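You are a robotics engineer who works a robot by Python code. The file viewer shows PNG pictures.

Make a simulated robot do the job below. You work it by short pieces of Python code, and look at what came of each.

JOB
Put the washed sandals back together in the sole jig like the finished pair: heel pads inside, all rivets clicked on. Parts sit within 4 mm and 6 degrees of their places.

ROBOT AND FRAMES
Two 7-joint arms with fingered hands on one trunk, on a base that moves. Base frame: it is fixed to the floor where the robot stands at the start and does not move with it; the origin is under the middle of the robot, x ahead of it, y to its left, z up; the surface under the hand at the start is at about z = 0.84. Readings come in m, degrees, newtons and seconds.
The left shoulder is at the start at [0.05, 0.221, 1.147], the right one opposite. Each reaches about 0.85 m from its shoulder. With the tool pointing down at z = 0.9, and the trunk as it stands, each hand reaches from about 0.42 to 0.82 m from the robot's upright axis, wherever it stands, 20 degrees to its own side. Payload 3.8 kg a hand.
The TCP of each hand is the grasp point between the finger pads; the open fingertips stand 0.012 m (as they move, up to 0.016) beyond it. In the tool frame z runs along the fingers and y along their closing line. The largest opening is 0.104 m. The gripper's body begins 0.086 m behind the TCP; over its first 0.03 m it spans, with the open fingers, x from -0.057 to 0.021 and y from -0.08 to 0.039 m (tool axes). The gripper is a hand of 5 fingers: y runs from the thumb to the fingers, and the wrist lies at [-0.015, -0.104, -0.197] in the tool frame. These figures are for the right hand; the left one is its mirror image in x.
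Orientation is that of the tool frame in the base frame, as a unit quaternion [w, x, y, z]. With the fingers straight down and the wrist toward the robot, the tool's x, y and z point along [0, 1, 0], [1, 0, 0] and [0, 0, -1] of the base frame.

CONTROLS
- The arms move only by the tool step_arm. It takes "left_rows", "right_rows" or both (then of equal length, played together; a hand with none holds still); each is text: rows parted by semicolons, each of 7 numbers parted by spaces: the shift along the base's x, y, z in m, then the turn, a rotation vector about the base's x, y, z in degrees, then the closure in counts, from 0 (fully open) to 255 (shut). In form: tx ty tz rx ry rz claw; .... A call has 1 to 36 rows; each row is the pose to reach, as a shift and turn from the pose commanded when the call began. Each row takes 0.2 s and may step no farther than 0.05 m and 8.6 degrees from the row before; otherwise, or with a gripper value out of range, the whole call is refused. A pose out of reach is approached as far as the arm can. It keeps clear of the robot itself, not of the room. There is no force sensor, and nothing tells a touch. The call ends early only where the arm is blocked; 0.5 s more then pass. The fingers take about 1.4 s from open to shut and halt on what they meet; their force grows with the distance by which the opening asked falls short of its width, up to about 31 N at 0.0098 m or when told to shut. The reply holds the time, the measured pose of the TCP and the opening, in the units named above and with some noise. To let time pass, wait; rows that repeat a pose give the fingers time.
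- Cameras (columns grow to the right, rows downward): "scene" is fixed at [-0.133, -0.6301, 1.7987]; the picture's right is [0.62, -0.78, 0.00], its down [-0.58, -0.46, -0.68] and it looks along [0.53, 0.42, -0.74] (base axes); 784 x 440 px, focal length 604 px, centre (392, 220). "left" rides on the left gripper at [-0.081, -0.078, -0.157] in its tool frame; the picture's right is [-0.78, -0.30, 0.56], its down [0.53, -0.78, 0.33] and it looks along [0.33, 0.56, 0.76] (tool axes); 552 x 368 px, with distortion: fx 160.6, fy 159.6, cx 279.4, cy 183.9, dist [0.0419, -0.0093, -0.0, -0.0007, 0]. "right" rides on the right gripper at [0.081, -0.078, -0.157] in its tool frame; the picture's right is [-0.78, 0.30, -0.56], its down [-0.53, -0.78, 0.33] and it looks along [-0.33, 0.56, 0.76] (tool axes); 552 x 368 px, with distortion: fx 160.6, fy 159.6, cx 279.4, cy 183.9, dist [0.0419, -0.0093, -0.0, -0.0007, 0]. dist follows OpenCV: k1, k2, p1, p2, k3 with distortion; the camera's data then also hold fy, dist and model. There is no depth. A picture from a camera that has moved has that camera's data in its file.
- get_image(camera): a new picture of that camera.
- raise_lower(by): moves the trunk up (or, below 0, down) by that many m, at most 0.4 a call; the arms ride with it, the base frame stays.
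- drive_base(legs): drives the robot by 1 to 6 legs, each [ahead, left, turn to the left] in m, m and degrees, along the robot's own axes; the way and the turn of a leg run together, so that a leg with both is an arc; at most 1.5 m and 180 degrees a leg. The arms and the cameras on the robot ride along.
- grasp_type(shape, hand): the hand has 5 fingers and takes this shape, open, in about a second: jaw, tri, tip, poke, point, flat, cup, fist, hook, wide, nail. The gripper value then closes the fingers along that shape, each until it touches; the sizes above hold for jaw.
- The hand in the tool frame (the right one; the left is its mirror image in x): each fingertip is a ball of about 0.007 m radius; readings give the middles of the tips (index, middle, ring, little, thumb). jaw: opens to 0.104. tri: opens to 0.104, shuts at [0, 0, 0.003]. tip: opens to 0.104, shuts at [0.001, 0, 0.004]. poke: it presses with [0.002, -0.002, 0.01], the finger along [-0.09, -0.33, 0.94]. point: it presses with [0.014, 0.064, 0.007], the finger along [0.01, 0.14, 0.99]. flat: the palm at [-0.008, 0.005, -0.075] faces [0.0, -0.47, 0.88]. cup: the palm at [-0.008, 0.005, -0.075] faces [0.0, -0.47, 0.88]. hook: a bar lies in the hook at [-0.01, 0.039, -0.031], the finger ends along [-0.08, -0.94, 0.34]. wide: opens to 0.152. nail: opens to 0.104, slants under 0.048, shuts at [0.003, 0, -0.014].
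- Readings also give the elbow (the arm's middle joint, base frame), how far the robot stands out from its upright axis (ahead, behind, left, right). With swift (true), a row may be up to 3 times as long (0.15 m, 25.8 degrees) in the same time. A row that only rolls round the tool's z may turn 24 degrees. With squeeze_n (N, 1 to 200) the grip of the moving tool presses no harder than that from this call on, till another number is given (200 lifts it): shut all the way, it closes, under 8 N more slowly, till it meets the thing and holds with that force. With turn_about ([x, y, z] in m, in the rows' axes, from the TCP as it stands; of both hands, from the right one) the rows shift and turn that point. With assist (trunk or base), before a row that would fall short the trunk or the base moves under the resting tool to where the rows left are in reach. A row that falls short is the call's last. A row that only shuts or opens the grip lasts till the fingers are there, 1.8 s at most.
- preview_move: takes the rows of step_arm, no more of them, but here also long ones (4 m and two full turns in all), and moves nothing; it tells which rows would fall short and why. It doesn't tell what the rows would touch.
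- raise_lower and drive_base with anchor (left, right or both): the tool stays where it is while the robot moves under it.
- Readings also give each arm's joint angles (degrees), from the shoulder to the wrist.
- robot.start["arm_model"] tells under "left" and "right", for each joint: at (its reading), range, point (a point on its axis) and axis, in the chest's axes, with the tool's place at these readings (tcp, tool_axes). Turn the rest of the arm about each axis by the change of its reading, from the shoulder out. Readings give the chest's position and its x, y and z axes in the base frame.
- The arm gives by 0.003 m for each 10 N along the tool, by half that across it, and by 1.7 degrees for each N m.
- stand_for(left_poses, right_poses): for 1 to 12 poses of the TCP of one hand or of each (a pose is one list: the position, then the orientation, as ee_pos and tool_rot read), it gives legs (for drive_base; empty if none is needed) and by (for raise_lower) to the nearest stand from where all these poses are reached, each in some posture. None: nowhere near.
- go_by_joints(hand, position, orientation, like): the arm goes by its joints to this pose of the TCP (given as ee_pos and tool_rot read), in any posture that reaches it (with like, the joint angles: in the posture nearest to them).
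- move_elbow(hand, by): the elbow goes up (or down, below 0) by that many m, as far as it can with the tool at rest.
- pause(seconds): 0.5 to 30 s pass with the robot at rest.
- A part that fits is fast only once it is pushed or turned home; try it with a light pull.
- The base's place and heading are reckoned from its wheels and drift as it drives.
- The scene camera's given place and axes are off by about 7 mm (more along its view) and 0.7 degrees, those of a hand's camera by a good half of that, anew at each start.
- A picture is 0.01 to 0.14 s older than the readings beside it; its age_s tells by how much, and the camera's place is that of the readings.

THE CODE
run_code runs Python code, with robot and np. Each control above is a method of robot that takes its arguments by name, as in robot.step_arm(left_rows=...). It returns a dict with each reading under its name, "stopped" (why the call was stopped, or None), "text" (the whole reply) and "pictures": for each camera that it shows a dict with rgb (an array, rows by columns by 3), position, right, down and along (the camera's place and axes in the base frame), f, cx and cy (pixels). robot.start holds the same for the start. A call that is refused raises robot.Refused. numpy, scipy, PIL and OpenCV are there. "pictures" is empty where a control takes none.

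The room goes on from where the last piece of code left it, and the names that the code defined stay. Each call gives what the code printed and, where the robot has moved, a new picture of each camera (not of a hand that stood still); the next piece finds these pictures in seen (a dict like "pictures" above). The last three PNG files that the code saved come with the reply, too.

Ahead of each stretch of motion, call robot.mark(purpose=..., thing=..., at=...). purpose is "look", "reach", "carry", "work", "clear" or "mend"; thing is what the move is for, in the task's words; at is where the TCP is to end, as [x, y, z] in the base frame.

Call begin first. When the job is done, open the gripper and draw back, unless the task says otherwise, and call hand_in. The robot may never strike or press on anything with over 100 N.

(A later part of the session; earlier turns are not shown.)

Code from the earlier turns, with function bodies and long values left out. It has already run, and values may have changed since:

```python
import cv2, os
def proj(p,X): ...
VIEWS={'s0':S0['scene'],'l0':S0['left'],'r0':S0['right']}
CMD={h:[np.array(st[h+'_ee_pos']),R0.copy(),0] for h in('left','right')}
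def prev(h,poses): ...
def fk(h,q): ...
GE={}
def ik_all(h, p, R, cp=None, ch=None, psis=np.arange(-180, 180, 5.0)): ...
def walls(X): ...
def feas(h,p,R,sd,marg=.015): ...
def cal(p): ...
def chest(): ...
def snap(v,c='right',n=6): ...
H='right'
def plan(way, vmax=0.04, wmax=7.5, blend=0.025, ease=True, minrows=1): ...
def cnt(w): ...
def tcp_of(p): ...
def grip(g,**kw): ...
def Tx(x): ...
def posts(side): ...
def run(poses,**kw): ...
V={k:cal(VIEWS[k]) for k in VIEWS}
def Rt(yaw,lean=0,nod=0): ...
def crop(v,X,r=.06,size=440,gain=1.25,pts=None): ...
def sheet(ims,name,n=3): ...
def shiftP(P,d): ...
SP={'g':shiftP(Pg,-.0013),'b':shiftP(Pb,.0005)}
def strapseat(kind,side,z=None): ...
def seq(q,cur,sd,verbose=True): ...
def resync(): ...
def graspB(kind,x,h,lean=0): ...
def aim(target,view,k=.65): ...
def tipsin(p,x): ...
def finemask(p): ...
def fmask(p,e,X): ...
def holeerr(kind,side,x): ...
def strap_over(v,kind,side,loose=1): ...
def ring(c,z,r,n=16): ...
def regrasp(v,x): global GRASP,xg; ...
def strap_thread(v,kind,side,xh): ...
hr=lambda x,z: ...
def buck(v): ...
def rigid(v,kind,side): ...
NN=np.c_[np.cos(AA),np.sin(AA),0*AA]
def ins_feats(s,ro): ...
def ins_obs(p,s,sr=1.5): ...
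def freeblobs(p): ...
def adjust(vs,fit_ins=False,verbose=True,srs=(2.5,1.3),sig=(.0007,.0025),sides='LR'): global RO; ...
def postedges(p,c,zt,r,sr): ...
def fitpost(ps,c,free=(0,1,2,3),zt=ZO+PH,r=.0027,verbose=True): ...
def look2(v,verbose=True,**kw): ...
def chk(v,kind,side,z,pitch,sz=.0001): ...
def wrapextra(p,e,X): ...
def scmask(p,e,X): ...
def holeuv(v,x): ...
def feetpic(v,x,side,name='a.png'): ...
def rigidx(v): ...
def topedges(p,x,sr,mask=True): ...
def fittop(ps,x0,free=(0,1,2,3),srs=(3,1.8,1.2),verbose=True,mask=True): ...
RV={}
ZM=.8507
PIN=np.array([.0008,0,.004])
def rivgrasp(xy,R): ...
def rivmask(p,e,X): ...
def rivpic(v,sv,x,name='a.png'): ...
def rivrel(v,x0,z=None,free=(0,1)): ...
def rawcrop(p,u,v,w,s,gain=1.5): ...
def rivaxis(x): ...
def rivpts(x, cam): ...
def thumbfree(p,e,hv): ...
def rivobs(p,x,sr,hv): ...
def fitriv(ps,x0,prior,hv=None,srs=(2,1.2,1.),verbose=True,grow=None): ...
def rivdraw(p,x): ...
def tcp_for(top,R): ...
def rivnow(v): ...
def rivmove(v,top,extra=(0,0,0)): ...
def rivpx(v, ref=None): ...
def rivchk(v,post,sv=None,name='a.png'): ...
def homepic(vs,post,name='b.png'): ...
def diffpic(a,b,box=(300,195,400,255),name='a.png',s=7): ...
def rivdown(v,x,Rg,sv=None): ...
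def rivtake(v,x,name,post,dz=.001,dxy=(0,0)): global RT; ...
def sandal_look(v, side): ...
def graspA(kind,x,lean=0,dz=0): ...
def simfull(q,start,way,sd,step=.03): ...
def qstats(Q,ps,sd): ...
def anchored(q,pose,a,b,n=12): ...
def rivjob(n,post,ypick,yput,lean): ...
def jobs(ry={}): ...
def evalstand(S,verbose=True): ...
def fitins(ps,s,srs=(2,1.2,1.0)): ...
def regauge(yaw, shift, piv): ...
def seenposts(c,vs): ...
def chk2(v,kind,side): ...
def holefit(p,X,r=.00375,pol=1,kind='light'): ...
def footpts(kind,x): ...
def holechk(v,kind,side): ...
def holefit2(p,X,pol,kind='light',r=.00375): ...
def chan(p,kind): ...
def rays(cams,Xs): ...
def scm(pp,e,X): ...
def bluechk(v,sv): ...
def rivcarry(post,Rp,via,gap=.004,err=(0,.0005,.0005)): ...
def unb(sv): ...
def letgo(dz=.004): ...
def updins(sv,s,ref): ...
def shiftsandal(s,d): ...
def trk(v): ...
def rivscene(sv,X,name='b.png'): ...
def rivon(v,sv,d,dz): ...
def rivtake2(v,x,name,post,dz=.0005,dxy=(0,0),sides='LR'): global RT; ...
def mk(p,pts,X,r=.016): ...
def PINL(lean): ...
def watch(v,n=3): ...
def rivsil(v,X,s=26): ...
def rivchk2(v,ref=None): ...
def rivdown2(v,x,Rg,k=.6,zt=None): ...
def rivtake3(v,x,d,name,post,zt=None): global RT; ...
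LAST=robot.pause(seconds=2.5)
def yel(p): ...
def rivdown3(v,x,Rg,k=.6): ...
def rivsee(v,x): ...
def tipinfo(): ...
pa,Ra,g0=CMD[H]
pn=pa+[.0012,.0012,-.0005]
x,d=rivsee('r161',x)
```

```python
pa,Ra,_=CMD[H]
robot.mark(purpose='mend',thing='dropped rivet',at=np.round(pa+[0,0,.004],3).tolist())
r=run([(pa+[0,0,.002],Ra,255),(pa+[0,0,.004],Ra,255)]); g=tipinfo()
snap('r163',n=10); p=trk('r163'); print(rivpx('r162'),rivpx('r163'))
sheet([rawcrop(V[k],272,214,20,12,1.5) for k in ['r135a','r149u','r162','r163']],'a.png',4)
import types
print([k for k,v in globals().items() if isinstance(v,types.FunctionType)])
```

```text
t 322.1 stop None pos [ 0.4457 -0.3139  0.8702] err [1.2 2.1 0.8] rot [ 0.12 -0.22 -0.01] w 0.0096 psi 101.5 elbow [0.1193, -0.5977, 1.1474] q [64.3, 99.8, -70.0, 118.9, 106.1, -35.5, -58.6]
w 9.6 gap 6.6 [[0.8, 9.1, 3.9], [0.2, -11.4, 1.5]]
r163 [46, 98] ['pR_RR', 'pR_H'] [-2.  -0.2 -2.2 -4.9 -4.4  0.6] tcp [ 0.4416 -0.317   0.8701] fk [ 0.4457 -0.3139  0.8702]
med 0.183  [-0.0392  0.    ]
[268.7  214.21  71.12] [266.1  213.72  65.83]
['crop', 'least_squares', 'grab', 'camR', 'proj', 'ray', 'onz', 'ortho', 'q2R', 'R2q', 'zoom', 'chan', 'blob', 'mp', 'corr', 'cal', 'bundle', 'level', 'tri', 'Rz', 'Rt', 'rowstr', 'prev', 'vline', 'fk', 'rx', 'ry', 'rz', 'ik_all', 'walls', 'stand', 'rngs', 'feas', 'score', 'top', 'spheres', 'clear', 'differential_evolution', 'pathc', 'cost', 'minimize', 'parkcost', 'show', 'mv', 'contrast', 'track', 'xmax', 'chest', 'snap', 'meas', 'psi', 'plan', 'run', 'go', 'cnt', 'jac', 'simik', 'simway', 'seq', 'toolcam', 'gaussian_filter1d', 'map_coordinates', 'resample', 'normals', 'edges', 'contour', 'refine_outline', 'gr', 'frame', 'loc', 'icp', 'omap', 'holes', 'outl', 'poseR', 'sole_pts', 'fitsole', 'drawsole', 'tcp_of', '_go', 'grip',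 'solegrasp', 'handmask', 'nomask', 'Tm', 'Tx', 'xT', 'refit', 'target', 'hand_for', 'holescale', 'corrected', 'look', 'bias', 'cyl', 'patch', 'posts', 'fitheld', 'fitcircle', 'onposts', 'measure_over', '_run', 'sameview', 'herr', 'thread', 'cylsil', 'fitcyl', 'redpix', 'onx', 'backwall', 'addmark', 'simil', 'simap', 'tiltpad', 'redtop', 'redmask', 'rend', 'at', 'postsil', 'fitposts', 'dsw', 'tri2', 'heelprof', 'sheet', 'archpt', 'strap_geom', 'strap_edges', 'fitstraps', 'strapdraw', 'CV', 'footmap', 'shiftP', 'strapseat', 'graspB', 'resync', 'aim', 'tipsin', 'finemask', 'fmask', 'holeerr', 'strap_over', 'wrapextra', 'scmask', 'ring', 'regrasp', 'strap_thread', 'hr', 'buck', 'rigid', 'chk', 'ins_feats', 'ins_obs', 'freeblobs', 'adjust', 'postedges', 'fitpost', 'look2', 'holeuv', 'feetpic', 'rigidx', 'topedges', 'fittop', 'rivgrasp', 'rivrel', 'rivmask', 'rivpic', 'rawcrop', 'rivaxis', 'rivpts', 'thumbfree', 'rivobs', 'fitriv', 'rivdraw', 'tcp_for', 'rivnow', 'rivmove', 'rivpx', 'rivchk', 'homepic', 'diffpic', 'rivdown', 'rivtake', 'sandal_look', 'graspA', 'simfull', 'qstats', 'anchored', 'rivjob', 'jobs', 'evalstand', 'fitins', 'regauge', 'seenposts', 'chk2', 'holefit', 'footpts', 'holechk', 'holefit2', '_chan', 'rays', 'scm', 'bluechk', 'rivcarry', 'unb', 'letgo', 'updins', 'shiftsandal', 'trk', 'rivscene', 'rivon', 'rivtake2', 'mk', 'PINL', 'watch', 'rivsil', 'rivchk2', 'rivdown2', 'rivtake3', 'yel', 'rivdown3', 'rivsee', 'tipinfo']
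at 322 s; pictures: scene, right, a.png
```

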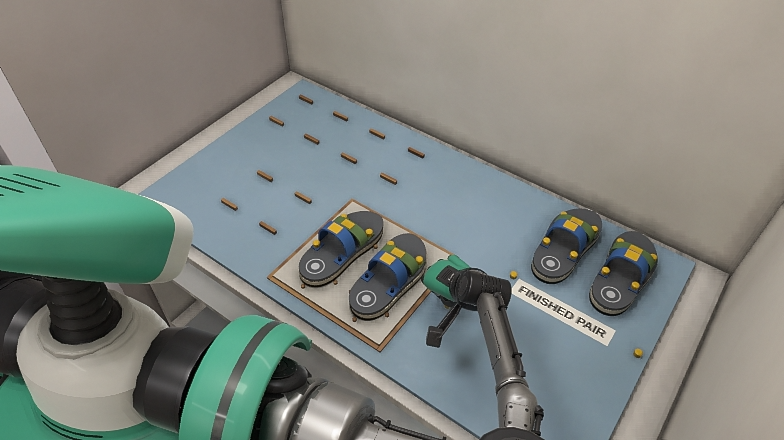

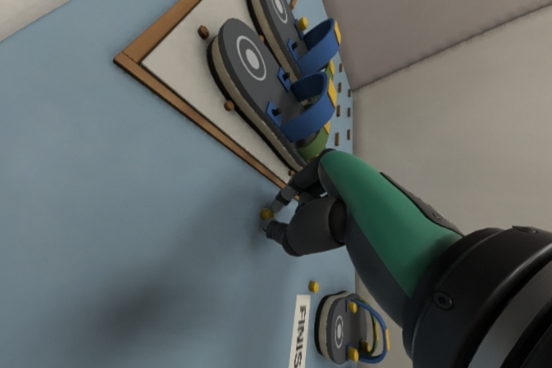

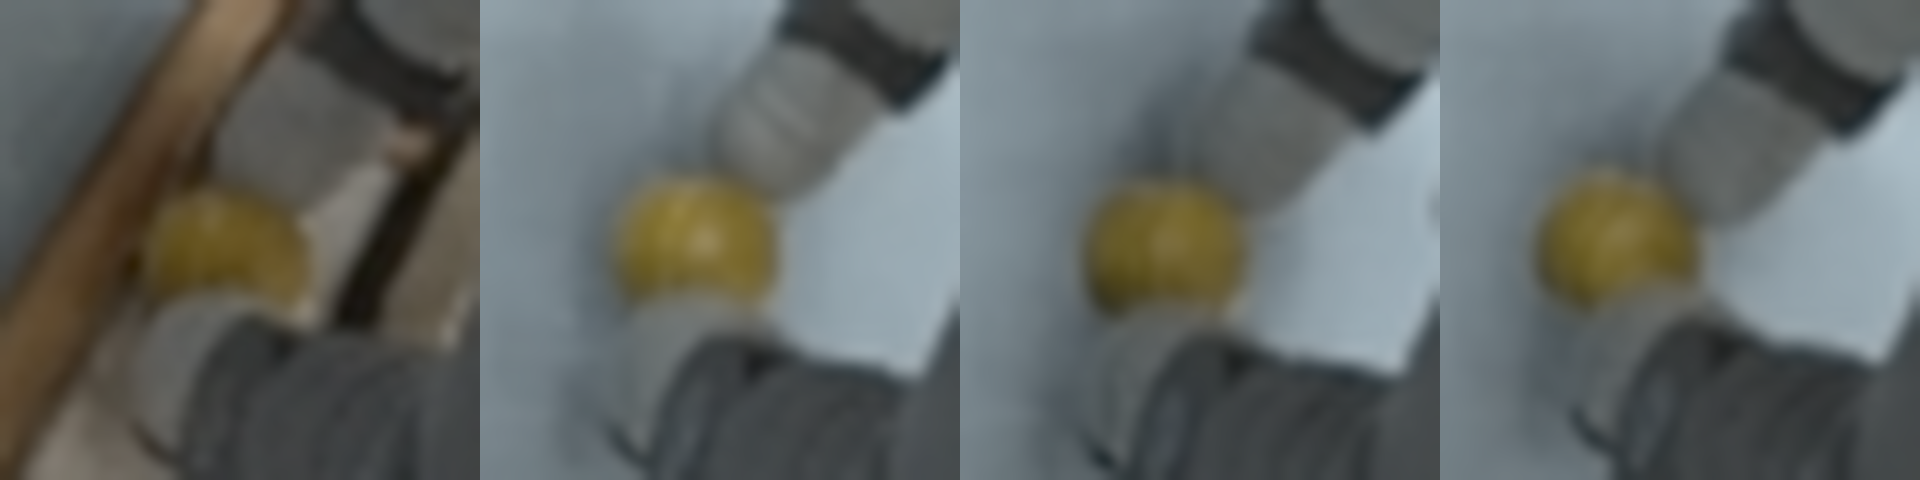

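```python
print(PIN,SP,GE[H]['rng'])
PP={'L_RR':np.r_[posts('L')[3][:2]],'R_RL':posts('R')[2][:2],'R_RR':posts('R')[3][:2]}
print(PP,posts('L'),posts('R'))
sd=chest()
for k,pp in PP.items():
    for yaw in (-110,-90,-75,-60,-45,60,75,90,105,120):
        print(k,yaw,[feas(H,np.r_[pp,.9],Rt(yaw,l),sd) for l in (10,)])
```

```text
[0.0008 0.     0.004 ] {'g': {'hy': 0.0335, 'xb': -0.0231, 'w': np.float64(0.020234280691311307), 'a': np.float64(0.03914824935816542), 'b': np.float64(0.03012479934964285), 'z0': 0.0, 't': np.float64(0.0031666053769578936), 'n': np.float64(2.5350316071396843), 'f1': 0.009, 'f2': -0.013, 'fi': np.float64(0.00810640754086169), 'fo': np.float64(0.007860799515646758), 'tf': 0.002, 'bl': np.float64(0.02410089653989772), 'bw': np.float64(0.016278105720054788), 'bt': np.float64(0.0003742023206464716), 'rh': 0.0038}, 'b': {'hy': 0.0295, 'xb': np.float64(0.025595610746483654), 'w': np.float64(0.024984309418768214), 'a': np.float64(0.0350712946827142), 'b': np.float64(0.0485763764294888), 'z0': 0.0, 't': np.float64(0.00241883561687478), 'n': np.float64(2.77006443673573), 'f1': np.float64(-0.008555793646367093), 'f2': np.float64(0.012392609866126617), 'fi': np.float64(0.008040538895626543), 'fo': np.float64(0.008168259339779006), 'tf': 0.002, 'bl': np.float64(0.023135376791011304), 'bw': np.float64(0.01796900562673073), 'bt': np.float64(0.0018357607136680544), 'rh': np.float64(0.0037501500295462954)}} [[ -66.  170.]
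 [ -23.  147.]
 [-147.  147.]
 [   2.  144.]
 [-164.  164.]
 [-115.  115.]
 [-172.  172.]]
{'L_RR': array([ 0.37636614, -0.10211293]), 'R_RL': array([ 0.37939757, -0.16860289]), 'R_RR': array([ 0.38299268, -0.2275249 ])} [[ 0.46062389 -0.03804486  0.86552196]
 [ 0.46223903 -0.10500329  0.86552196]
 [ 0.37484367 -0.04310099  0.86552196]
 [ 0.37636614 -0.10211293  0.86552196]] [[ 0.46469728 -0.15828472  0.86549024]
 [ 0.46888844 -0.22513138  0.86549024]
 [ 0.37939757 -0.16860289  0.86549024]
 [ 0.38299268 -0.2275249   0.86549024]]
L_RR -110 ['wristwall 0.43 d 0.48 psi [105..145] of [105..145]']
L_RR -90 ['wristwall 0.44 d 0.44 psi [] of []']
L_RR -75 ['wristwall 0.46 d 0.41 psi [145..155] of [145..155]']
L_RR -60 ['wristwall 0.48 d 0.38 psi [95..155] of [95..155]']
L_RR -45 ['wristwall 0.51 d 0.36 psi [-15..-10 90..150] of [-15..-10 90..150]']
L_RR 60 ['wristwall 0.50 d 0.36 psi [-5..-5 50..140] of [-5..140]']
L_RR 75 ['wristwall 0.50 d 0.39 psi [45..135] of [5..135]']
L_RR 90 ['wristwall 0.51 d 0.42 psi [45..130] of [15..130]']
L_RR 105 ['wristwall 0.52 d 0.45 psi [40..130] of [20..130]']
L_RR 120 ['wristwall 0.54 d 0.47 psi [35..130] of [30..130]']
R_RL -110 ['wristwall 0.50 d 0.44 psi [105..145] of [105..145]']
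R_RL -90 ['wristwall 0.51 d 0.40 psi [] of []']
R_RL -75 ['wristwall 0.53 d 0.37 psi [100..100 145..145] of [100..100 145..145]']
R_RL -60 ['wristwall 0.55 d 0.34 psi [-20..-20 95..140] of [-20..-20 95..140]']
R_RL -45 ['wristwall 0.57 d 0.31 psi [-20..-10 85..135] of [-20..-10 85..135]']
R_RL 60 ['wristwall 0.43 d 0.35 psi [50..135 150..150] of [5..135 150..150]']
R_RL 75 ['wristwall 0.43 d 0.38 psi [50..130 150..150] of [15..130 150..150]']
R_RL 90 ['wristwall 0.44 d 0.41 psi [-140..-140 45..130] of [-140..-140 20..130]']
R_RL 105 ['wristwall 0.46 d 0.43 psi [-140..-140 40..130] of [-140..-140 30..130]']
R_RL 120 ['wristwall 0.48 d 0.46 psi [-140..-140 40..130] of [-140..-140 40..130]']
R_RR -110 ['wristwall 0.56 d 0.41 psi [105..135] of [105..135]']
R_RR -90 ['wristwall 0.57 d 0.37 psi [] of []']
R_RR -75 ['wristwall 0.58 d 0.34 psi [-20..-20 100..135] of [-20..-20 100..135]']
R_RR -60 ['wristwall 0.56 d 0.31 psi [-20..-15 90..135] of [-20..-15 90..135]']
R_RR -45 ['wristwall 0.53 d 0.28 psi [-20..-5 80..140] of [-20..-5 80..140]']
R_RR 60 ['wristwall 0.37 d 0.35 psi [-150..-140 10..135 150..155] of [-150..-140 10..135 150..155]']
R_RR 75 ['wristwall 0.37 d 0.38 psi [-150..-135 50..130 155..155] of [-150..-135 20..130 155..155]']
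R_RR 90 ['wristwall 0.38 d 0.41 psi [-150..-130 45..130 155..155] of [-150..-130 25..130 155..155]']
R_RR 105 ['wristwall 0.40 d 0.43 psi [-150..-130 40..130] of [-150..-130 35..130]']
R_RR 120 ['wristwall 0.42 d 0.45 psi [-145..-130 45..130] of [-145..-130 45..130]']
at 322 s; pictures: none, as the robot has not moved
```

```python
print(np.round(np.array(LAST['right_fingertips'])*1e3,1))
for k,p in VIEWS.items():
    if p['name']=='scene' and 'tips' in p and p['tips'][1][2]<-.03:
        R_=p['rot']; yaw=np.degrees(np.arctan2(R_[1,1],R_[0,1])); print(k,round(yaw),(R_.T@[0,0,-1.]).round(2),p['tcp'].round(3),k in V,end=' | ')
```

```text
[[  0.8   9.1   3.9]
 [ -7.6  -1.9 -56.6]
 [-24.8  -5.2 -63.8]
 [-35.6  -6.4 -69.7]
 [  0.2 -11.4   1.5]]
s52 85 [-0.17  0.01  0.99] [0.538 0.154 0.883] True | s53 85 [-0.17  0.01  0.99] [0.539 0.15  0.864] True | s54 85 [-0.17  0.    0.99] [0.538 0.151 0.864] True | s55 85 [-0.17  0.01  0.99] [0.538 0.148 0.878] True | s56 100 [-0.17  0.01  0.99] [ 0.462 -0.034  0.928] True | s57 100 [-0.17  0.01  0.99] [ 0.461 -0.036  0.911] True | s58 100 [-0.17  0.01  0.99] [ 0.461 -0.035  0.904] True | s59 100 [-0.17  0.01  0.99] [ 0.461 -0.034  0.9  ] True | s60 100 [-0.17  0.01  0.99] [ 0.462 -0.035  0.897] True | s61 100 [-0.17  0.01  0.99] [ 0.461 -0.034  0.901] True | s62 100 [-0.17  0.01  0.99] [ 0.462 -0.035  0.905] True | s63 -40 [-0.17  0.01  0.99] [ 0.772 -0.129  0.884] True | s64 -40 [-0.17  0.01  0.99] [ 0.772 -0.129  0.864] True | s65 82 [-0.17  0.01  0.99] [ 0.479 -0.104  0.924] True | s66 82 [-0.17  0.01  0.98] [ 0.464 -0.1    0.91 ] True | s67 82 [-0.17  0.01  0.99] [ 0.463 -0.102  0.905] True | s68 82 [-0.17  0.01  0.98] [ 0.463 -0.102  0.898] True | s69 82 [-0.17  0.01  0.98] [ 0.464 -0.103  0.906] True | s70 82 [-0.17  0.01  0.98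] [ 0.463 -0.101  0.9  ] True | s71 82 [-0.17  0.01  0.98] [ 0.463 -0.101  0.9  ] True | s72 53 [-0.  0.  1.] [ 0.64  -0.241  0.959] True | s73 53 [0.   0.01 1.  ] [ 0.644 -0.242  0.959] True | s87 68 [-0.17 -0.    0.98] [ 0.575 -0.234  0.883] True | s88 84 [-0.17 -0.    0.99] [ 0.47  -0.226  0.911] True | s89 84 [-0.17 -0.    0.99] [ 0.47  -0.226  0.902] True | s90 84 [-0.17 -0.    0.99] [ 0.47  -0.225  0.897] True | s91 84 [-0.17  0.    0.99] [ 0.468 -0.226  0.901] True | s92 48 [-0.17  0.01  0.98] [ 0.626 -0.144  0.883] True | s93 102 [-0.17 -0.    0.99] [ 0.479 -0.157  0.912] True | s94 102 [-0.17 -0.    0.99] [ 0.467 -0.158  0.911] True | s95 102 [-0.17 -0.    0.99] [ 0.466 -0.157  0.904] True | s96 102 [-0.17 -0.    0.99] [ 0.467 -0.158  0.896] True | s97 102 [-0.17 -0.    0.99] [ 0.465 -0.157  0.9  ] True | s98 102 [-0.17 -0.    0.99] [ 0.465 -0.158  0.904] True | s99 48 [0.42 0.   0.91] [ 0.628 -0.109  0.884] True | s100 86 [ 0.43 -0.    0.9 ] [ 0.369 -0.042  0.914] True | s101 8 [0.42 0.   0.91] [0.423 0.001 0.908] True | s102 84 [ 0.27 -0.    0.96] [ 0.371 -0.042  0.911] True | s103 84 [ 0.28 -0.    0.96] [ 0.372 -0.042  0.9  ] True | s104 84 [0.28 0.   0.96] [ 0.375 -0.042  0.9  ] True | s105 84 [0.28 0.   0.96] [ 0.376 -0.043  0.903] True | s106 84 [0.28 0.   0.96] [ 0.374 -0.042  0.898] True | s107 84 [0.28 0.   0.96] [ 0.375 -0.044  0.902] True | s108 72 [0.34 0.   0.94] [ 0.526 -0.356  0.882] True | s109 103 [0.35 0.   0.94] [ 0.373 -0.102  0.912] True | s110 70 [ 0.34 -0.    0.94] [ 0.47  -0.32   0.946] True | def crop(v,X,r=.06,size=440,gain=1.25,pts=None):
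    p=v if isinstance(v,dict) else cal(VIEWS[v]); uv=proj(p,np.array(X,float)); 
    E=proj(p,np.array(X)+r*np.array([[1,0,0],[-1,0,0],[0,1,0],[0,-1,0],[0,0,.6],[0,0,-.6]])); w=int(np.abs(E-uv).max()+1)
    s=size/(2*w); M=np.array([[s,0,size/2-uv[0]*s],[0,s,size/2-uv[1]*s]])
    im=cv2.warpAffine(p['rgb'],M,(size,size),flags=cv2.INTER_CUBIC); im=(255*(im/255.)**(1/gain)).astype(np.uint8)
    if pts is not None:
        for u in np.reshape(pts,(-1,2)):
            a=M@np.r_[u,1]; cv2.circle(im,(int(a[0]*16),int(a[1]*16)),14,(255,0,0),-1,cv2.LINE_AA,4)
    cv2.putText(im,str(p.get('id','')),(4,14),0,.5,(255,0,255),1)
    return im

at 322 s; pictures: none, as the robot has not moved
```

```python
ims=[]
for k in ['s63','s101','s92','s72','s108','s105']:
    p=V[k]; t=p['tcp']; R_=p['rot']; X=p['tips']@R_.T+t
    ims.append(crop(p,t+R_@np.array([-.01,0,-.04]),r=.07,size=600,gain=1.7,pts=proj(p,X)))
sheet(ims,'a.png',3)
```

```text
at 322 s; pictures: a.png
```

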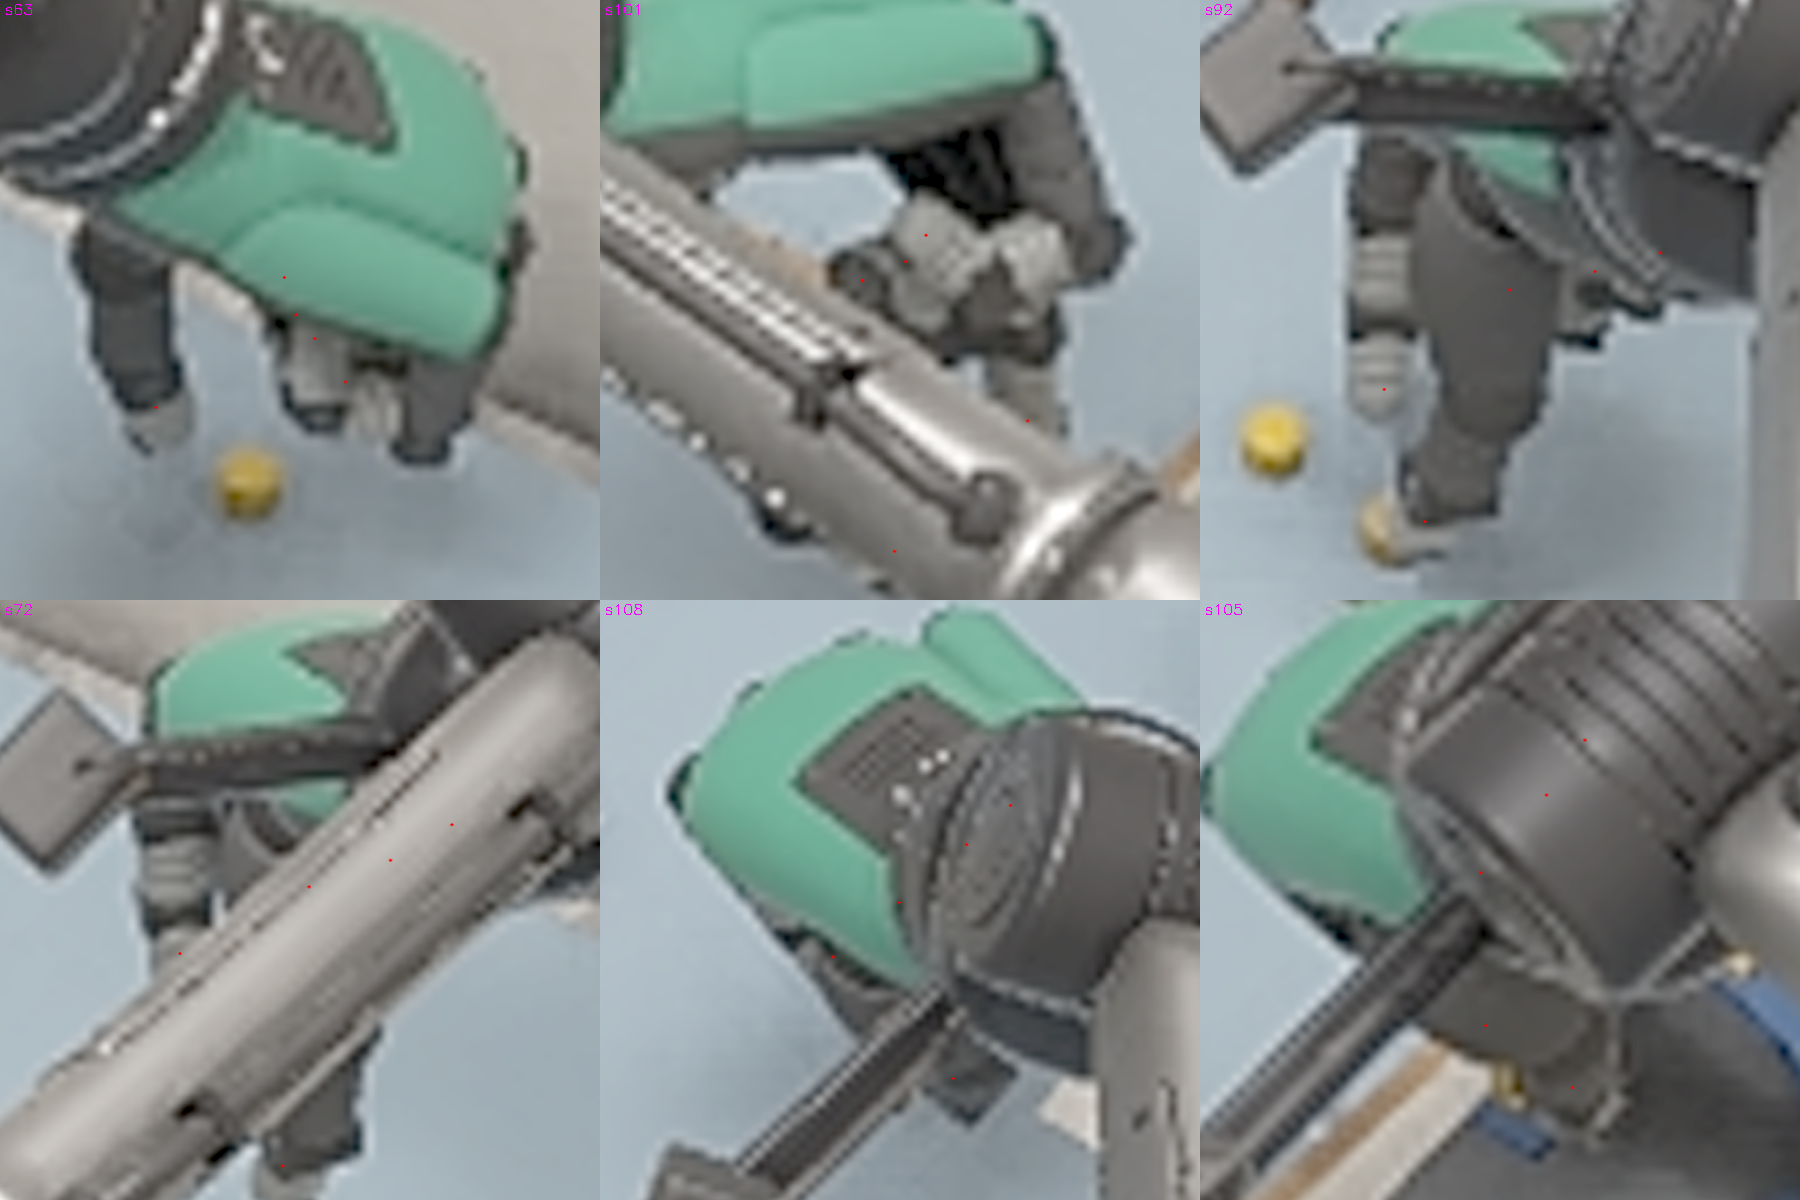

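```python
def gridpic(p,t,R_,xpl,cen,r,size=900,ys=range(-60,61,10),zs=range(-90,21,10),gain=1.7):
    uv=proj(p,t+R_@np.array(cen)); E=proj(p,t+R_@np.array(cen)+r*np.array([[1,0,0],[-1,0,0],[0,1,0],[0,-1,0]])); w=np.abs(E-uv).max(); s=size/(2*w)
    M=np.array([[s,0,size/2-uv[0]*s],[0,s,size/2-uv[1]*s]]); im=cv2.warpAffine(p['rgb'],M,(size,size),flags=cv2.INTER_CUBIC); im=(255*(im/255.)**(1/gain)).astype(np.uint8)
    for y in ys:
        for z in zs:
            u=proj(p,t+R_@(np.array([xpl,y,z])*1e-3)); a=M@np.r_[u,1]
            if 0<a[0]<size and 0<a[1]<size:
                cv2.circle(im,(int(a[0]),int(a[1])),2,(255,0,0),-1)
                if y%20==0 and z%20==0: cv2.putText(im,f'{y},{z}',(int(a[0])+3,int(a[1])-3),0,.42,(255,255,0),1)
    return im
p=V['r136']; t,R_=tcp_of(p)
a=gridpic(p,t,R_,3,(0,.01,-.02),.05,ys=range(-40,61,10),zs=range(-70,21,10))
p=V['s63']; b=gridpic(p,p['tcp'],p['rot'],-40,(-.02,0,-.04),.06)
p=V['s101']; c=gridpic(p,p['tcp'],p['rot'],-40,(-.02,0,-.04),.06); d=gridpic(p,p['tcp'],p['rot'],-10,(-.02,0,-.04),.06)
sheet([a,b],'a.png',2); sheet([c,d],'b.png',2)
```

```text
at 322 s; pictures: a.png, b.png
```

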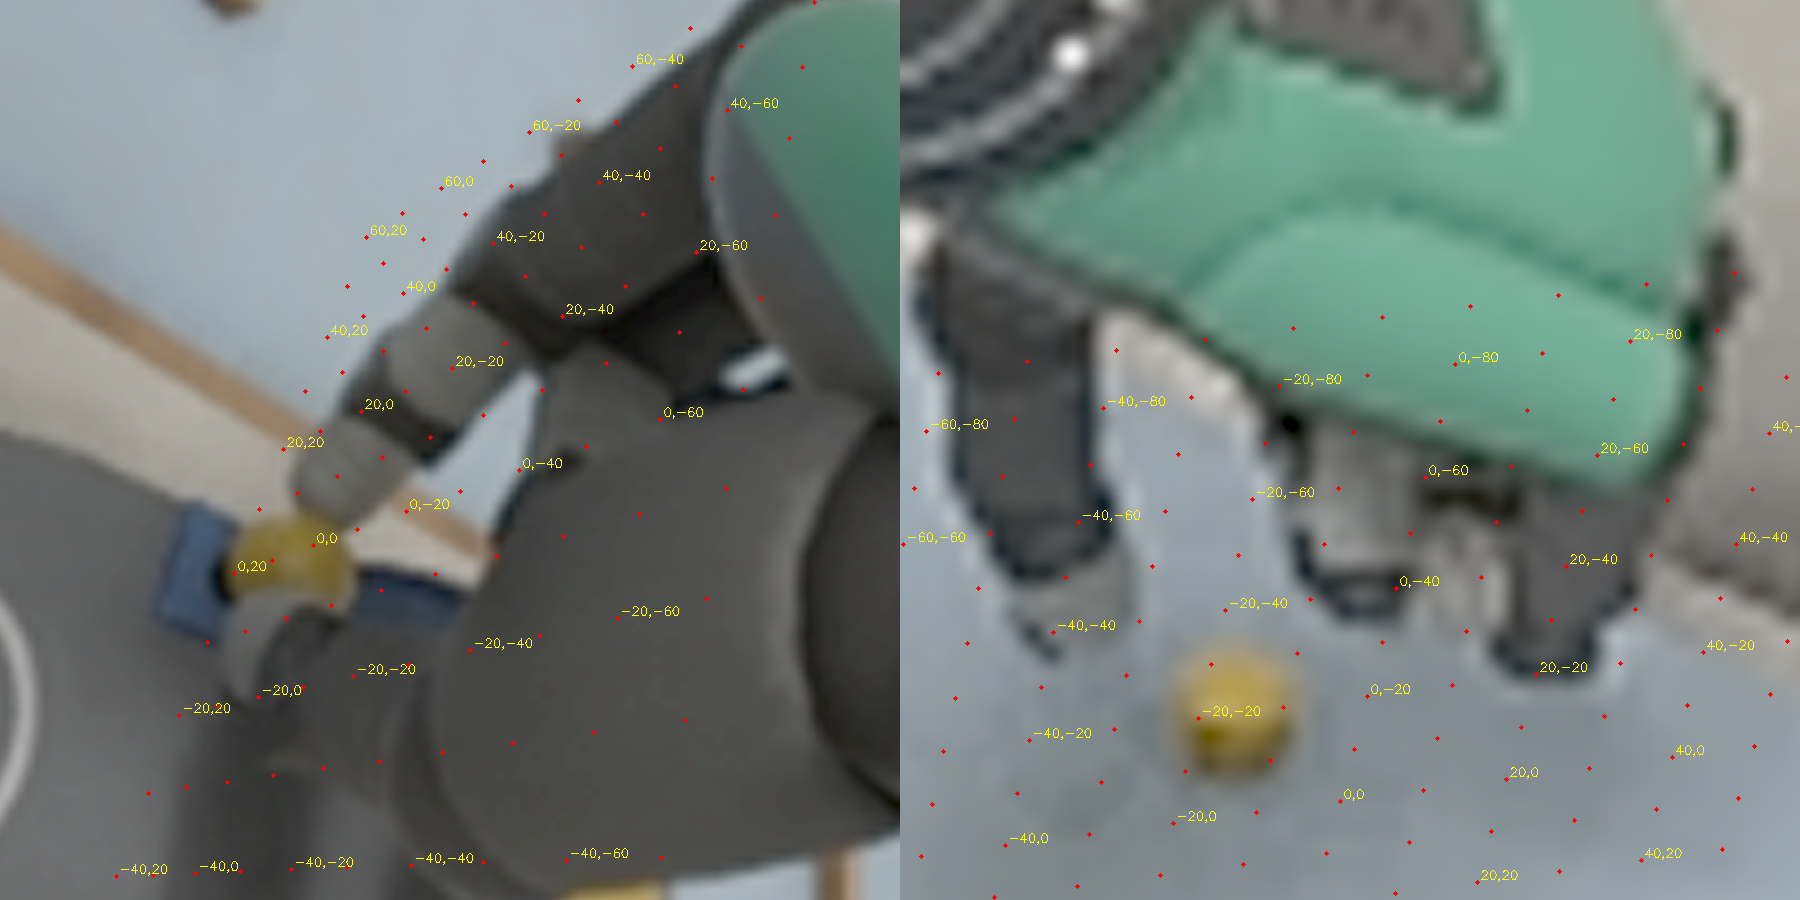

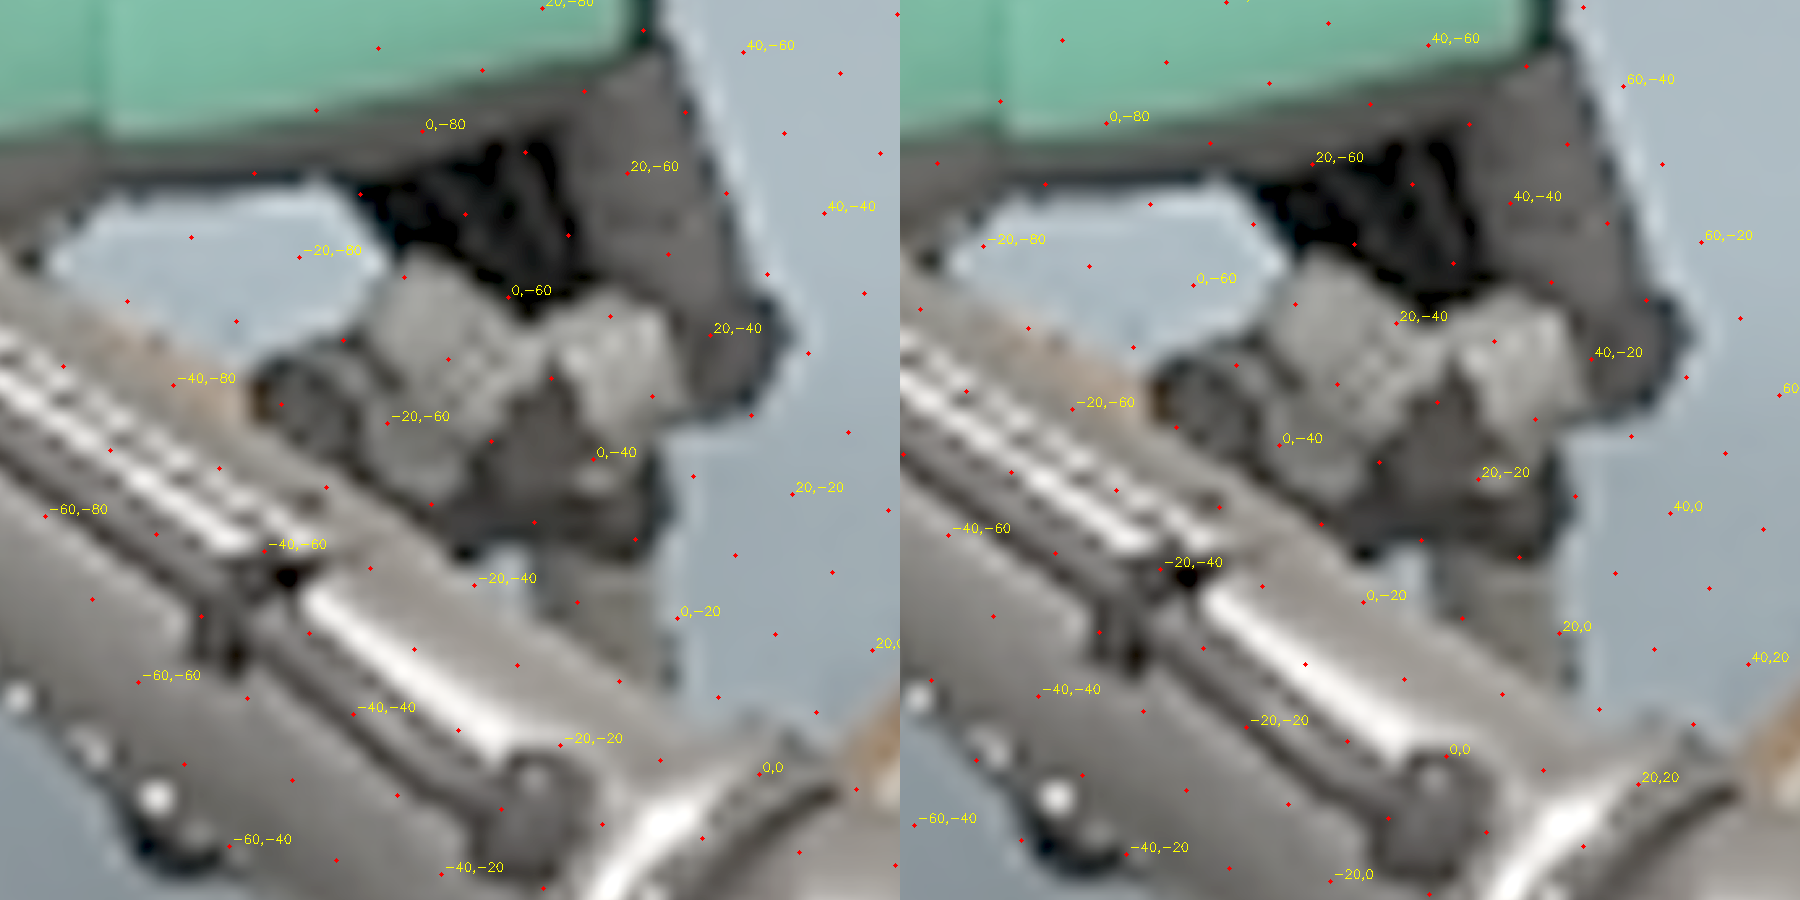

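```python
pa,Ra,_=CMD[H]; sd=chest(); LN=11
X7=np.array([.4426,-.3166]); X6=RV['r6'][:2]; X8=RV['r8'][:2]
def trial(y7,y6,y8,yRR,yLRR,yRL,l=LN,lRL=13,order=('R_RR','L_RR','R_RL')):
    q=LAST['right_joint angles']; cur=(pa,Ra)
    ys=dict(R_RR=(yRR,l),L_RR=(yLRR,l),R_RL=(yRL,lRL))
    for X,yp,k in zip((X7,X6,X8),(y7,y6,y8),order):
        Rg=Rt(yp,ys[k][1]); Rp=Rt(*ys[k]); pp=PP[k]
        for nm,way in [('pick',[(np.r_[cur[0][:2],cur[0][2]+.02],cur[1]),(np.r_[X,.885],Rg),(np.r_[X,.863],Rg)]),('put',[(np.r_[X,.90],Rg),(np.r_[pp,.92],Rp),(np.r_[pp,.897],Rp)])]:
            Q,ps=simfull(q,cur,way,sd); st=qstats(Q,ps,sd); q=Q[-1]; cur=way[-1]
            E=sd[0]+sd[1]@fk(H,q)[2][3]
            print(f"{k} {nm:5s} m {st['m']:.0f}(j{st['j']}) ez {st['ez']:.2f} ew {st['ew']:.2f} ww {st['ww']:.2f} d {st['dmin']:.2f}-{st['dmax']:.2f} q {st['q']} E {E.round(2)}")
trial(-35,-30,0,-68,-68,-73)
print(LAST['chest position'],LAST['chest axes'],LAST['robot x, y, heading'])
```

```text
R_RR pick  m 9(j4) ez 1.12 ew 0.12 ww 0.30 d 0.30-0.37 q [ 68.  88. -73. 131.  41. -80. 111.] E [ 0.16 -0.58  1.12]
R_RR put   m -12(j6) ez 1.05 ew 0.14 ww 0.42 d 0.30-0.32 q [  72.   57.  -69.  129.   50. -126.  151.] E [ 0.26 -0.48  1.05]
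L_RR pick  m -12(j6) ez 1.06 ew 0.16 ww 0.34 d 0.32-0.45 q [ 71.  79. -70.  99.  49. -64.  84.] E [ 0.2  -0.56  1.1 ]
L_RR put   m -21(j6) ez 1.02 ew 0.17 ww 0.34 d 0.37-0.45 q [  74.   30.  -71.  112.   46. -135.  156.] E [ 0.3  -0.35  1.02]
R_RL pick  m -21(j6) ez 1.03 ew 0.12 ww 0.02 d 0.31-0.58 q [ 72.  88. -77.  52. 126. -47. -25.] E [ 0.17 -0.58  1.12]
R_RL put   m -21(j6) ez 1.02 ew 0.12 ww 0.02 d 0.31-0.58 q [  70.   42.  -67.  121.   46. -135.  158.] E [ 0.28 -0.41  1.02]
[-0.09, -0.1282, 1.1344] [[0.9216, 0.3529, -0.1618], [-0.3576, 0.9339, 0.0001], [0.1511, 0.0578, 0.9868]] [-0.1041, -0.1316, 20.8]
at 322 s; pictures: none, as the robot has not moved
```

```python
g=GE[H]['rng']
def tab(p,R,sd=None,psis=np.arange(80,160,10.)):
    s=[a for a in ik_all(H,p,R,*(sd or chest()),psis=psis) if a[1][5]<0]
    return [(int(a[0]),int(np.minimum(a[1]-g[:,0],g[:,1]-a[1]).min()),'j%d'%(np.minimum(a[1]-g[:,0],g[:,1]-a[1]).argmin()+1),a[2].round(2).tolist()) for a in s],s
for k,pp in PP.items():
    for yaw,l in ((-62,10),(-68,10),(-74,12),(-74,16)):
        t_,s=tab(np.r_[pp,.897],Rt(yaw,l)); print(k,yaw,l,[a[:3] for a in t_])
        if s: b=max(s,key=lambda a:np.minimum(a[1]-g[:,0],g[:,1]-a[1]).min()); print('    ',b[0],b[1].round(0),b[2].round(2),b[3].round(2))
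for X,y in ((X7,-35),(X7,-55),(X6,-30),(X6,-50),(X8,0),(X8,-20),(X8,-40)):
    t_,s=tab(np.r_[X,.863],Rt(y,11)); print(X.round(2),y,[a[:3] for a in t_],[round(walls(a[2]),2) for a in s],round(walls(s[0][3]),2) if s else '')
```

```text
L_RR -62 10 [(100, 3, 'j6'), (110, 5, 'j7'), (120, 4, 'j7'), (130, 4, 'j7'), (140, 4, 'j7'), (150, 3, 'j3')]
     110.0 [ 116.   30. -114.  114.   79. -104.  167.] [ 0.31 -0.34  1.19] [ 0.28 -0.03  1.09]
L_RR -68 10 [(100, 1, 'j6'), (110, 1, 'j7'), (120, 0, 'j7'), (130, 0, 'j7'), (140, 1, 'j7'), (150, 3, 'j7')]
     150.0 [ 144.    7. -143.  111.  108.  -75.  168.] [ 0.24 -0.26  1.32] [ 0.29 -0.02  1.09]
L_RR -74 12 []
L_RR -74 16 []
R_RL -62 10 [(100, 5, 'j6'), (110, 7, 'j7'), (110, 6, 'j1'), (120, 6, 'j7'), (120, 4, 'j2'), (130, 5, 'j7'), (140, 2, 'j3')]
     110.0 [ 121.   43. -119.  124.   75. -102.  164.] [ 0.3  -0.41  1.2 ] [ 0.29 -0.1   1.09]
R_RL -68 10 [(100, 3, 'j6'), (110, 3, 'j7'), (110, 3, 'j7'), (120, 2, 'j7'), (120, 2, 'j7'), (130, 1, 'j7'), (140, 2, 'j7')]
     110.0 [ 120.   41. -118.  121.   78. -104.  169.] [ 0.3 -0.4  1.2] [ 0.29 -0.09  1.09]
R_RL -74 12 []
R_RL -74 16 []
R_RR -62 10 [(90, 0, 'j6'), (100, 7, 'j6'), (110, 12, 'j7'), (110, 12, 'j7'), (120, 7, 'j3'), (120, 10, 'j7'), (130, 6, 'j2')]
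     110.0 [ 128.   54. -128.  131.   70.  -99.  159.] [ 0.27 -0.47  1.2 ] [ 0.29 -0.16  1.09]
R_RR -68 10 [(100, 5, 'j6'), (110, 7, 'j7'), (110, 7, 'j7'), (120, 5, 'j7'), (120, 5, 'j7'), (130, 0, 'j3'), (130, 4, 'j7')]
     110.0 [ 126.   52. -126.  128.   74. -102.  164.] [ 0.27 -0.46  1.2 ] [ 0.3  -0.15  1.09]
R_RR -74 12 [(100, 3, 'j6'), (110, 1, 'j7'), (110, 1, 'j7')]
     100.0 [ 111.   55. -110.  127.   70. -111.  168.] [ 0.28 -0.46  1.16] [ 0.3  -0.14  1.09]
R_RR -74 16 [(100, 0, 'j7')]
     100.0 [ 111.   56. -111.  130.   66. -111.  171.] [ 0.28 -0.47  1.16] [ 0.29 -0.15  1.08]
[ 0.44 -0.32] -35 [(80, 12, 'j4'), (90, 12, 'j4'), (100, 12, 'j4'), (110, 12, 'j4'), (120, 12, 'j4'), (130, 12, 'j4'), (140, 12, 'j4'), (150, 3, 'j2')] [np.float64(0.15), np.float64(0.14), np.float64(0.15), np.float64(0.16), np.float64(0.18), np.float64(0.21), np.float64(0.24), np.float64(0.28)] 0.42
[ 0.44 -0.32] -55 [(80, 12, 'j6'), (90, 16, 'j4'), (100, 16, 'j4'), (100, 6, 'j1'), (110, 16, 'j4'), (120, 16, 'j4'), (130, 16, 'j4'), (140, 10, 'j2'), (150, 0, 'j2')] [np.float64(0.17), np.float64(0.17), np.float64(0.17), np.float64(0.17), np.float64(0.19), np.float64(0.21), np.float64(0.23), np.float64(0.27), np.float64(0.3)] 0.46
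[ 0.58 -0.37] -30 [(80, 45, 'j4'), (90, 45, 'j4'), (100, 32, 'j3'), (110, 1, 'j3'), (110, 21, 'j1'), (120, 32, 'j1'), (130, 25, 'j2'), (140, 17, 'j2'), (150, 9, 'j2')] [np.float64(0.17), np.float64(0.17), np.float64(0.17), np.float64(0.18), np.float64(0.18), np.float64(0.19), np.float64(0.21), np.float64(0.24), np.float64(0.27)] 0.34
[ 0.58 -0.37] -50 [(80, 31, 'j6'), (90, 36, 'j6'), (100, 37, 'j3'), (110, 12, 'j3'), (110, 11, 'j1'), (120, 23, 'j1'), (130, 21, 'j2'), (140, 14, 'j2'), (150, 6, 'j2')] [np.float64(0.19), np.float64(0.19), np.float64(0.19), np.float64(0.2), np.float64(0.2), np.float64(0.21), np.float64(0.23), np.float64(0.26), np.float64(0.29)] 0.38
[ 0.57 -0.64] 0 [(80, 52, 'j4'), (90, 52, 'j4'), (100, 44, 'j5'), (110, 32, 'j5'), (120, 19, 'j5'), (130, 6, 'j5')] [np.float64(0.15), np.float64(0.14), np.float64(0.14), np.float64(0.15), np.float64(0.15), np.float64(0.16)] 0.02
[ 0.57 -0.64] -20 [(80, 52, 'j1'), (90, 36, 'j1'), (90, 1, 'j3'), (100, 38, 'j3'), (110, 51, 'j2'), (120, 46, 'j2'), (130, 35, 'j5'), (140, 17, 'j5')] [np.float64(0.14), np.float64(0.13), np.float64(0.13), np.float64(0.13), np.float64(0.14), np.float64(0.14), np.float64(0.15), np.float64(0.16)] 0.06
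[ 0.57 -0.64] -40 [(80, 51, 'j1'), (90, 33, 'j1'), (90, 3, 'j3'), (100, 46, 'j3'), (110, 50, 'j2'), (120, 44, 'j2'), (130, 38, 'j2'), (140, 32, 'j2'), (150, 27, 'j2')] [np.float64(0.14), np.float64(0.13), np.float64(0.13), np.float64(0.13), np.float64(0.14), np.float64(0.14), np.float64(0.15), np.float64(0.17), np.float64(0.19)] 0.1
at 322 s; pictures: none, as the robot has not moved
```

```python
pa,Ra,_=CMD[H]; LN=10
Rg=Rt(-48,LN); Rp=Rt(-68,LN); ph=rivgrasp(X7,Rg)+[0,0,.02]
way=[(pa+[0,0,.012],Ra,cnt(.025),.012),(ph+[0,0,.004],Rt(20,-4),cnt(.025)),(ph,Rg,cnt(.025))]
ps=plan(way); print(len(ps))
print(prev(H,ps+[(ph-[0,0,.02],Rg,0),(ph+[0,0,.03],Rg,0),(np.r_[PP['R_RR'],.92],Rp,0),(np.r_[PP['R_RR'],.895],Rp,0)]))
Q,pp_=simfull(LAST['right_joint angles'],(pa,Ra),way,chest()); print(qstats(Q,pp_,chest()))
```

```text
20
every row is in reach
right fingertips at the last pose, as now bent (base frame): [[0.388, -0.235, 0.891], [0.366, -0.232, 0.95], [0.347, -0.235, 0.954], [0.337, -0.24, 0.957], [0.379, -0.216, 0.893]]
{'m': np.float64(11.485615662287785), 'j': np.int64(4), 'ez': np.float64(1.1010313805181065), 'ew': np.float64(0.12566759432477426), 'ww': np.float64(0.3042352998266519), 'dmax': np.float64(0.3672883211525854), 'dmin': np.float64(0.3054712169605702), 'q': array([ 65.,  82., -65., 130.,  44., -95., 119.])}
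at 322 s; pictures: scene
```

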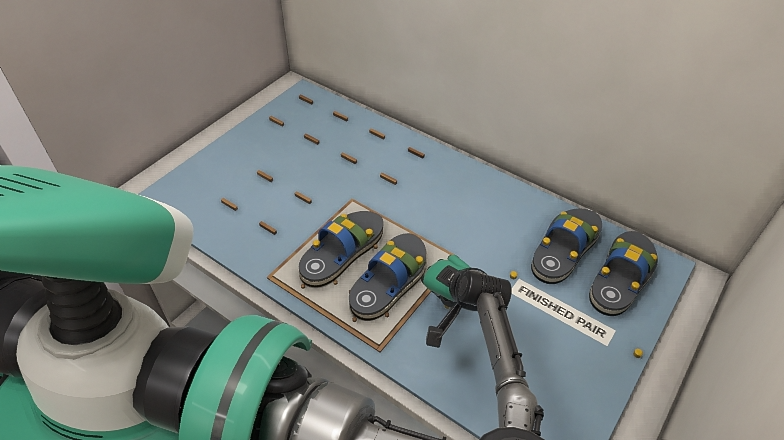

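```python
robot.mark(purpose='mend',thing='dropped rivet',at=np.round(ph,3).tolist())
pa,Ra,_=CMD[H]
ps=[(pa+[0,0,.0003],Ra,cnt(.025))]+plan([(pa+[0,0,.012],Ra,cnt(.025),.012),(ph+[0,0,.004],Rt(20,-4),cnt(.025)),(ph,Rg,cnt(.025))])
ps=[(p,R,cnt(.025)) for p,R,_ in ps]
r=run(ps,squeeze_n=10); tipinfo()
snap('r164',n=10); p=trk('r164'); snap('s111','scene'); V['s111']=cal(VIEWS['s111'])
x=rivrel('r164',np.r_[X7,ZM+.0089])
U=proj(p,np.vstack([x[:3]+NN*.007,x[:3]-[0,0,.009]+NN*.007]))[::2]
sheet([crop(p,x[:3]-[0,0,.004],r=.03,size=672,gain=1.4,pts=U),crop(V['s111'],x[:3],r=.05,size=672,gain=1.4)],'a.png',2)
```

```text
t 327.6 stop None pos [ 0.4408 -0.3168  0.882 ] err [-0.7  0.8 -1.3] rot [-0.15 -0.01 -0.01] w 0.0253 psi 88.0 elbow [0.1847, -0.5639, 1.0967] q [61.3, 81.8, -60.9, 130.2, 43.4, -95.7, 118.8]
w 25.3 gap 26.2 [[0.6, 19.3, 3.7], [0.8, -20.9, 3.6]]
r164 [0, 34] ['pR_FR', 'r6'] [-0.7 -0.4 -0.5 -2.  -1.4  1.1] tcp [ 0.4409 -0.316   0.8827] fk [ 0.4408 -0.3168  0.882 ]
med 0.151  [-0.0392  0.    ]
top [ 0.4433 -0.3123  0.8596  0.007 ] [25] med 0.1
rivet top in tool [ 0.2 -1.1 23.5] px [263.99 218.71] tips [[0.6, 19.3, 3.7], [0.8, -20.9, 3.6]] tcp z 0.8827
at 328 s; pictures: scene, right, a.png
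```

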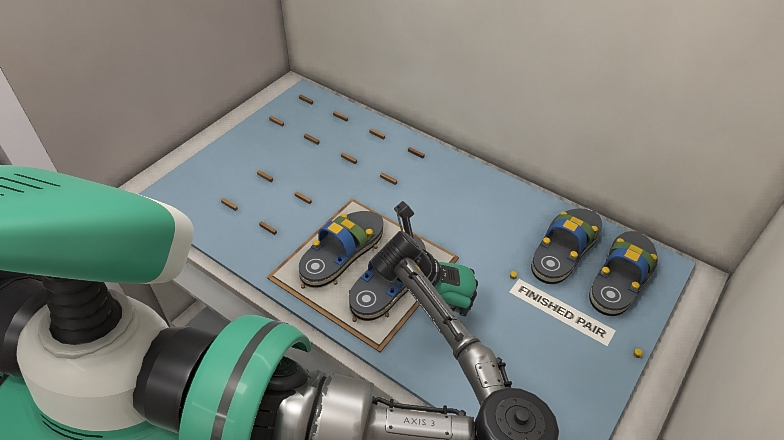

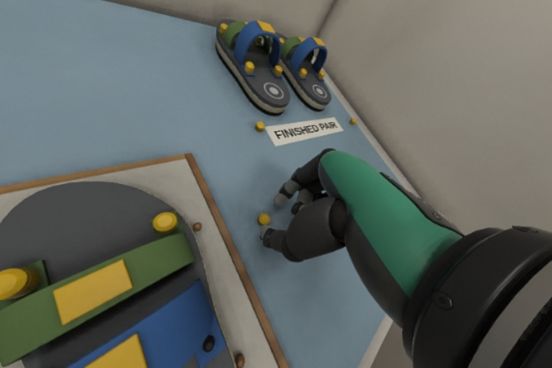

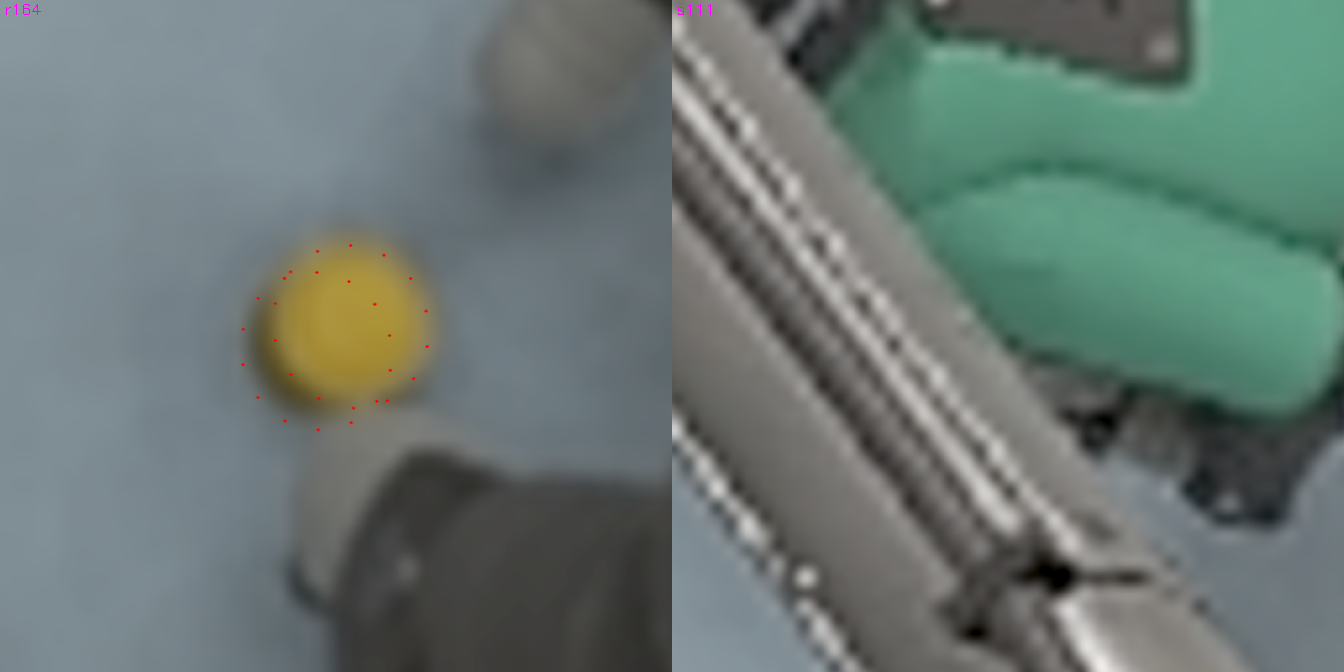

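```python
pa,Ra,_=CMD[H]; sd=chest()
for ps_ in (88,105,115,125,135):
    s=[a for a in ik_all(H,pa,Ra,*sd,psis=[ps_]) if a[1][5]<0]
    a=min(s,key=lambda a:np.abs(a[1]-LAST['right_joint angles']).sum())
    way=[(np.r_[x[:2],.863],Ra),(np.r_[x[:2],.90],Ra),(np.r_[PP['R_RR'],.92],Rp),(np.r_[PP['R_RR'],.897],Rp)]
    Q,pp_=simfull(a[1],(pa,Ra),way,sd); st=qstats(Q,pp_,sd); print(ps_,a[1].round(0),a[2].round(3),'->',st['q'],round(st['m']),st['j'])
```

```text
88 [ 61.  82. -61. 130.  43. -95. 119.] [ 0.185 -0.565  1.098] -> [  65.   55.  -61.  128.   46. -130.  146.] -16 6
105 [-32. 104.  28. 130.  52. -85. 128.] [ 0.197 -0.554  1.175] -> [-45. 133.  44. 128.  78. -95. 166.] 6 7
115 [-21. 113.  15. 130.  57. -78. 133.] [ 0.202 -0.538  1.218] -> [-38. 138.  38. 128.  82. -89. 167.] 5 7
125 [-17. 122.   8. 130.  60. -70. 138.] [ 0.205 -0.514  1.258] -> [-34. 142.  33. 128.  85. -84. 167.] 5 7
135 [-16. 132.   3. 130.  64. -63. 142.] [ 0.206 -0.483  1.293] -> [-30. 148.  28. 128.  89. -78. 168.] -1 2
at 328 s; pictures: none, as the robot has not moved
```

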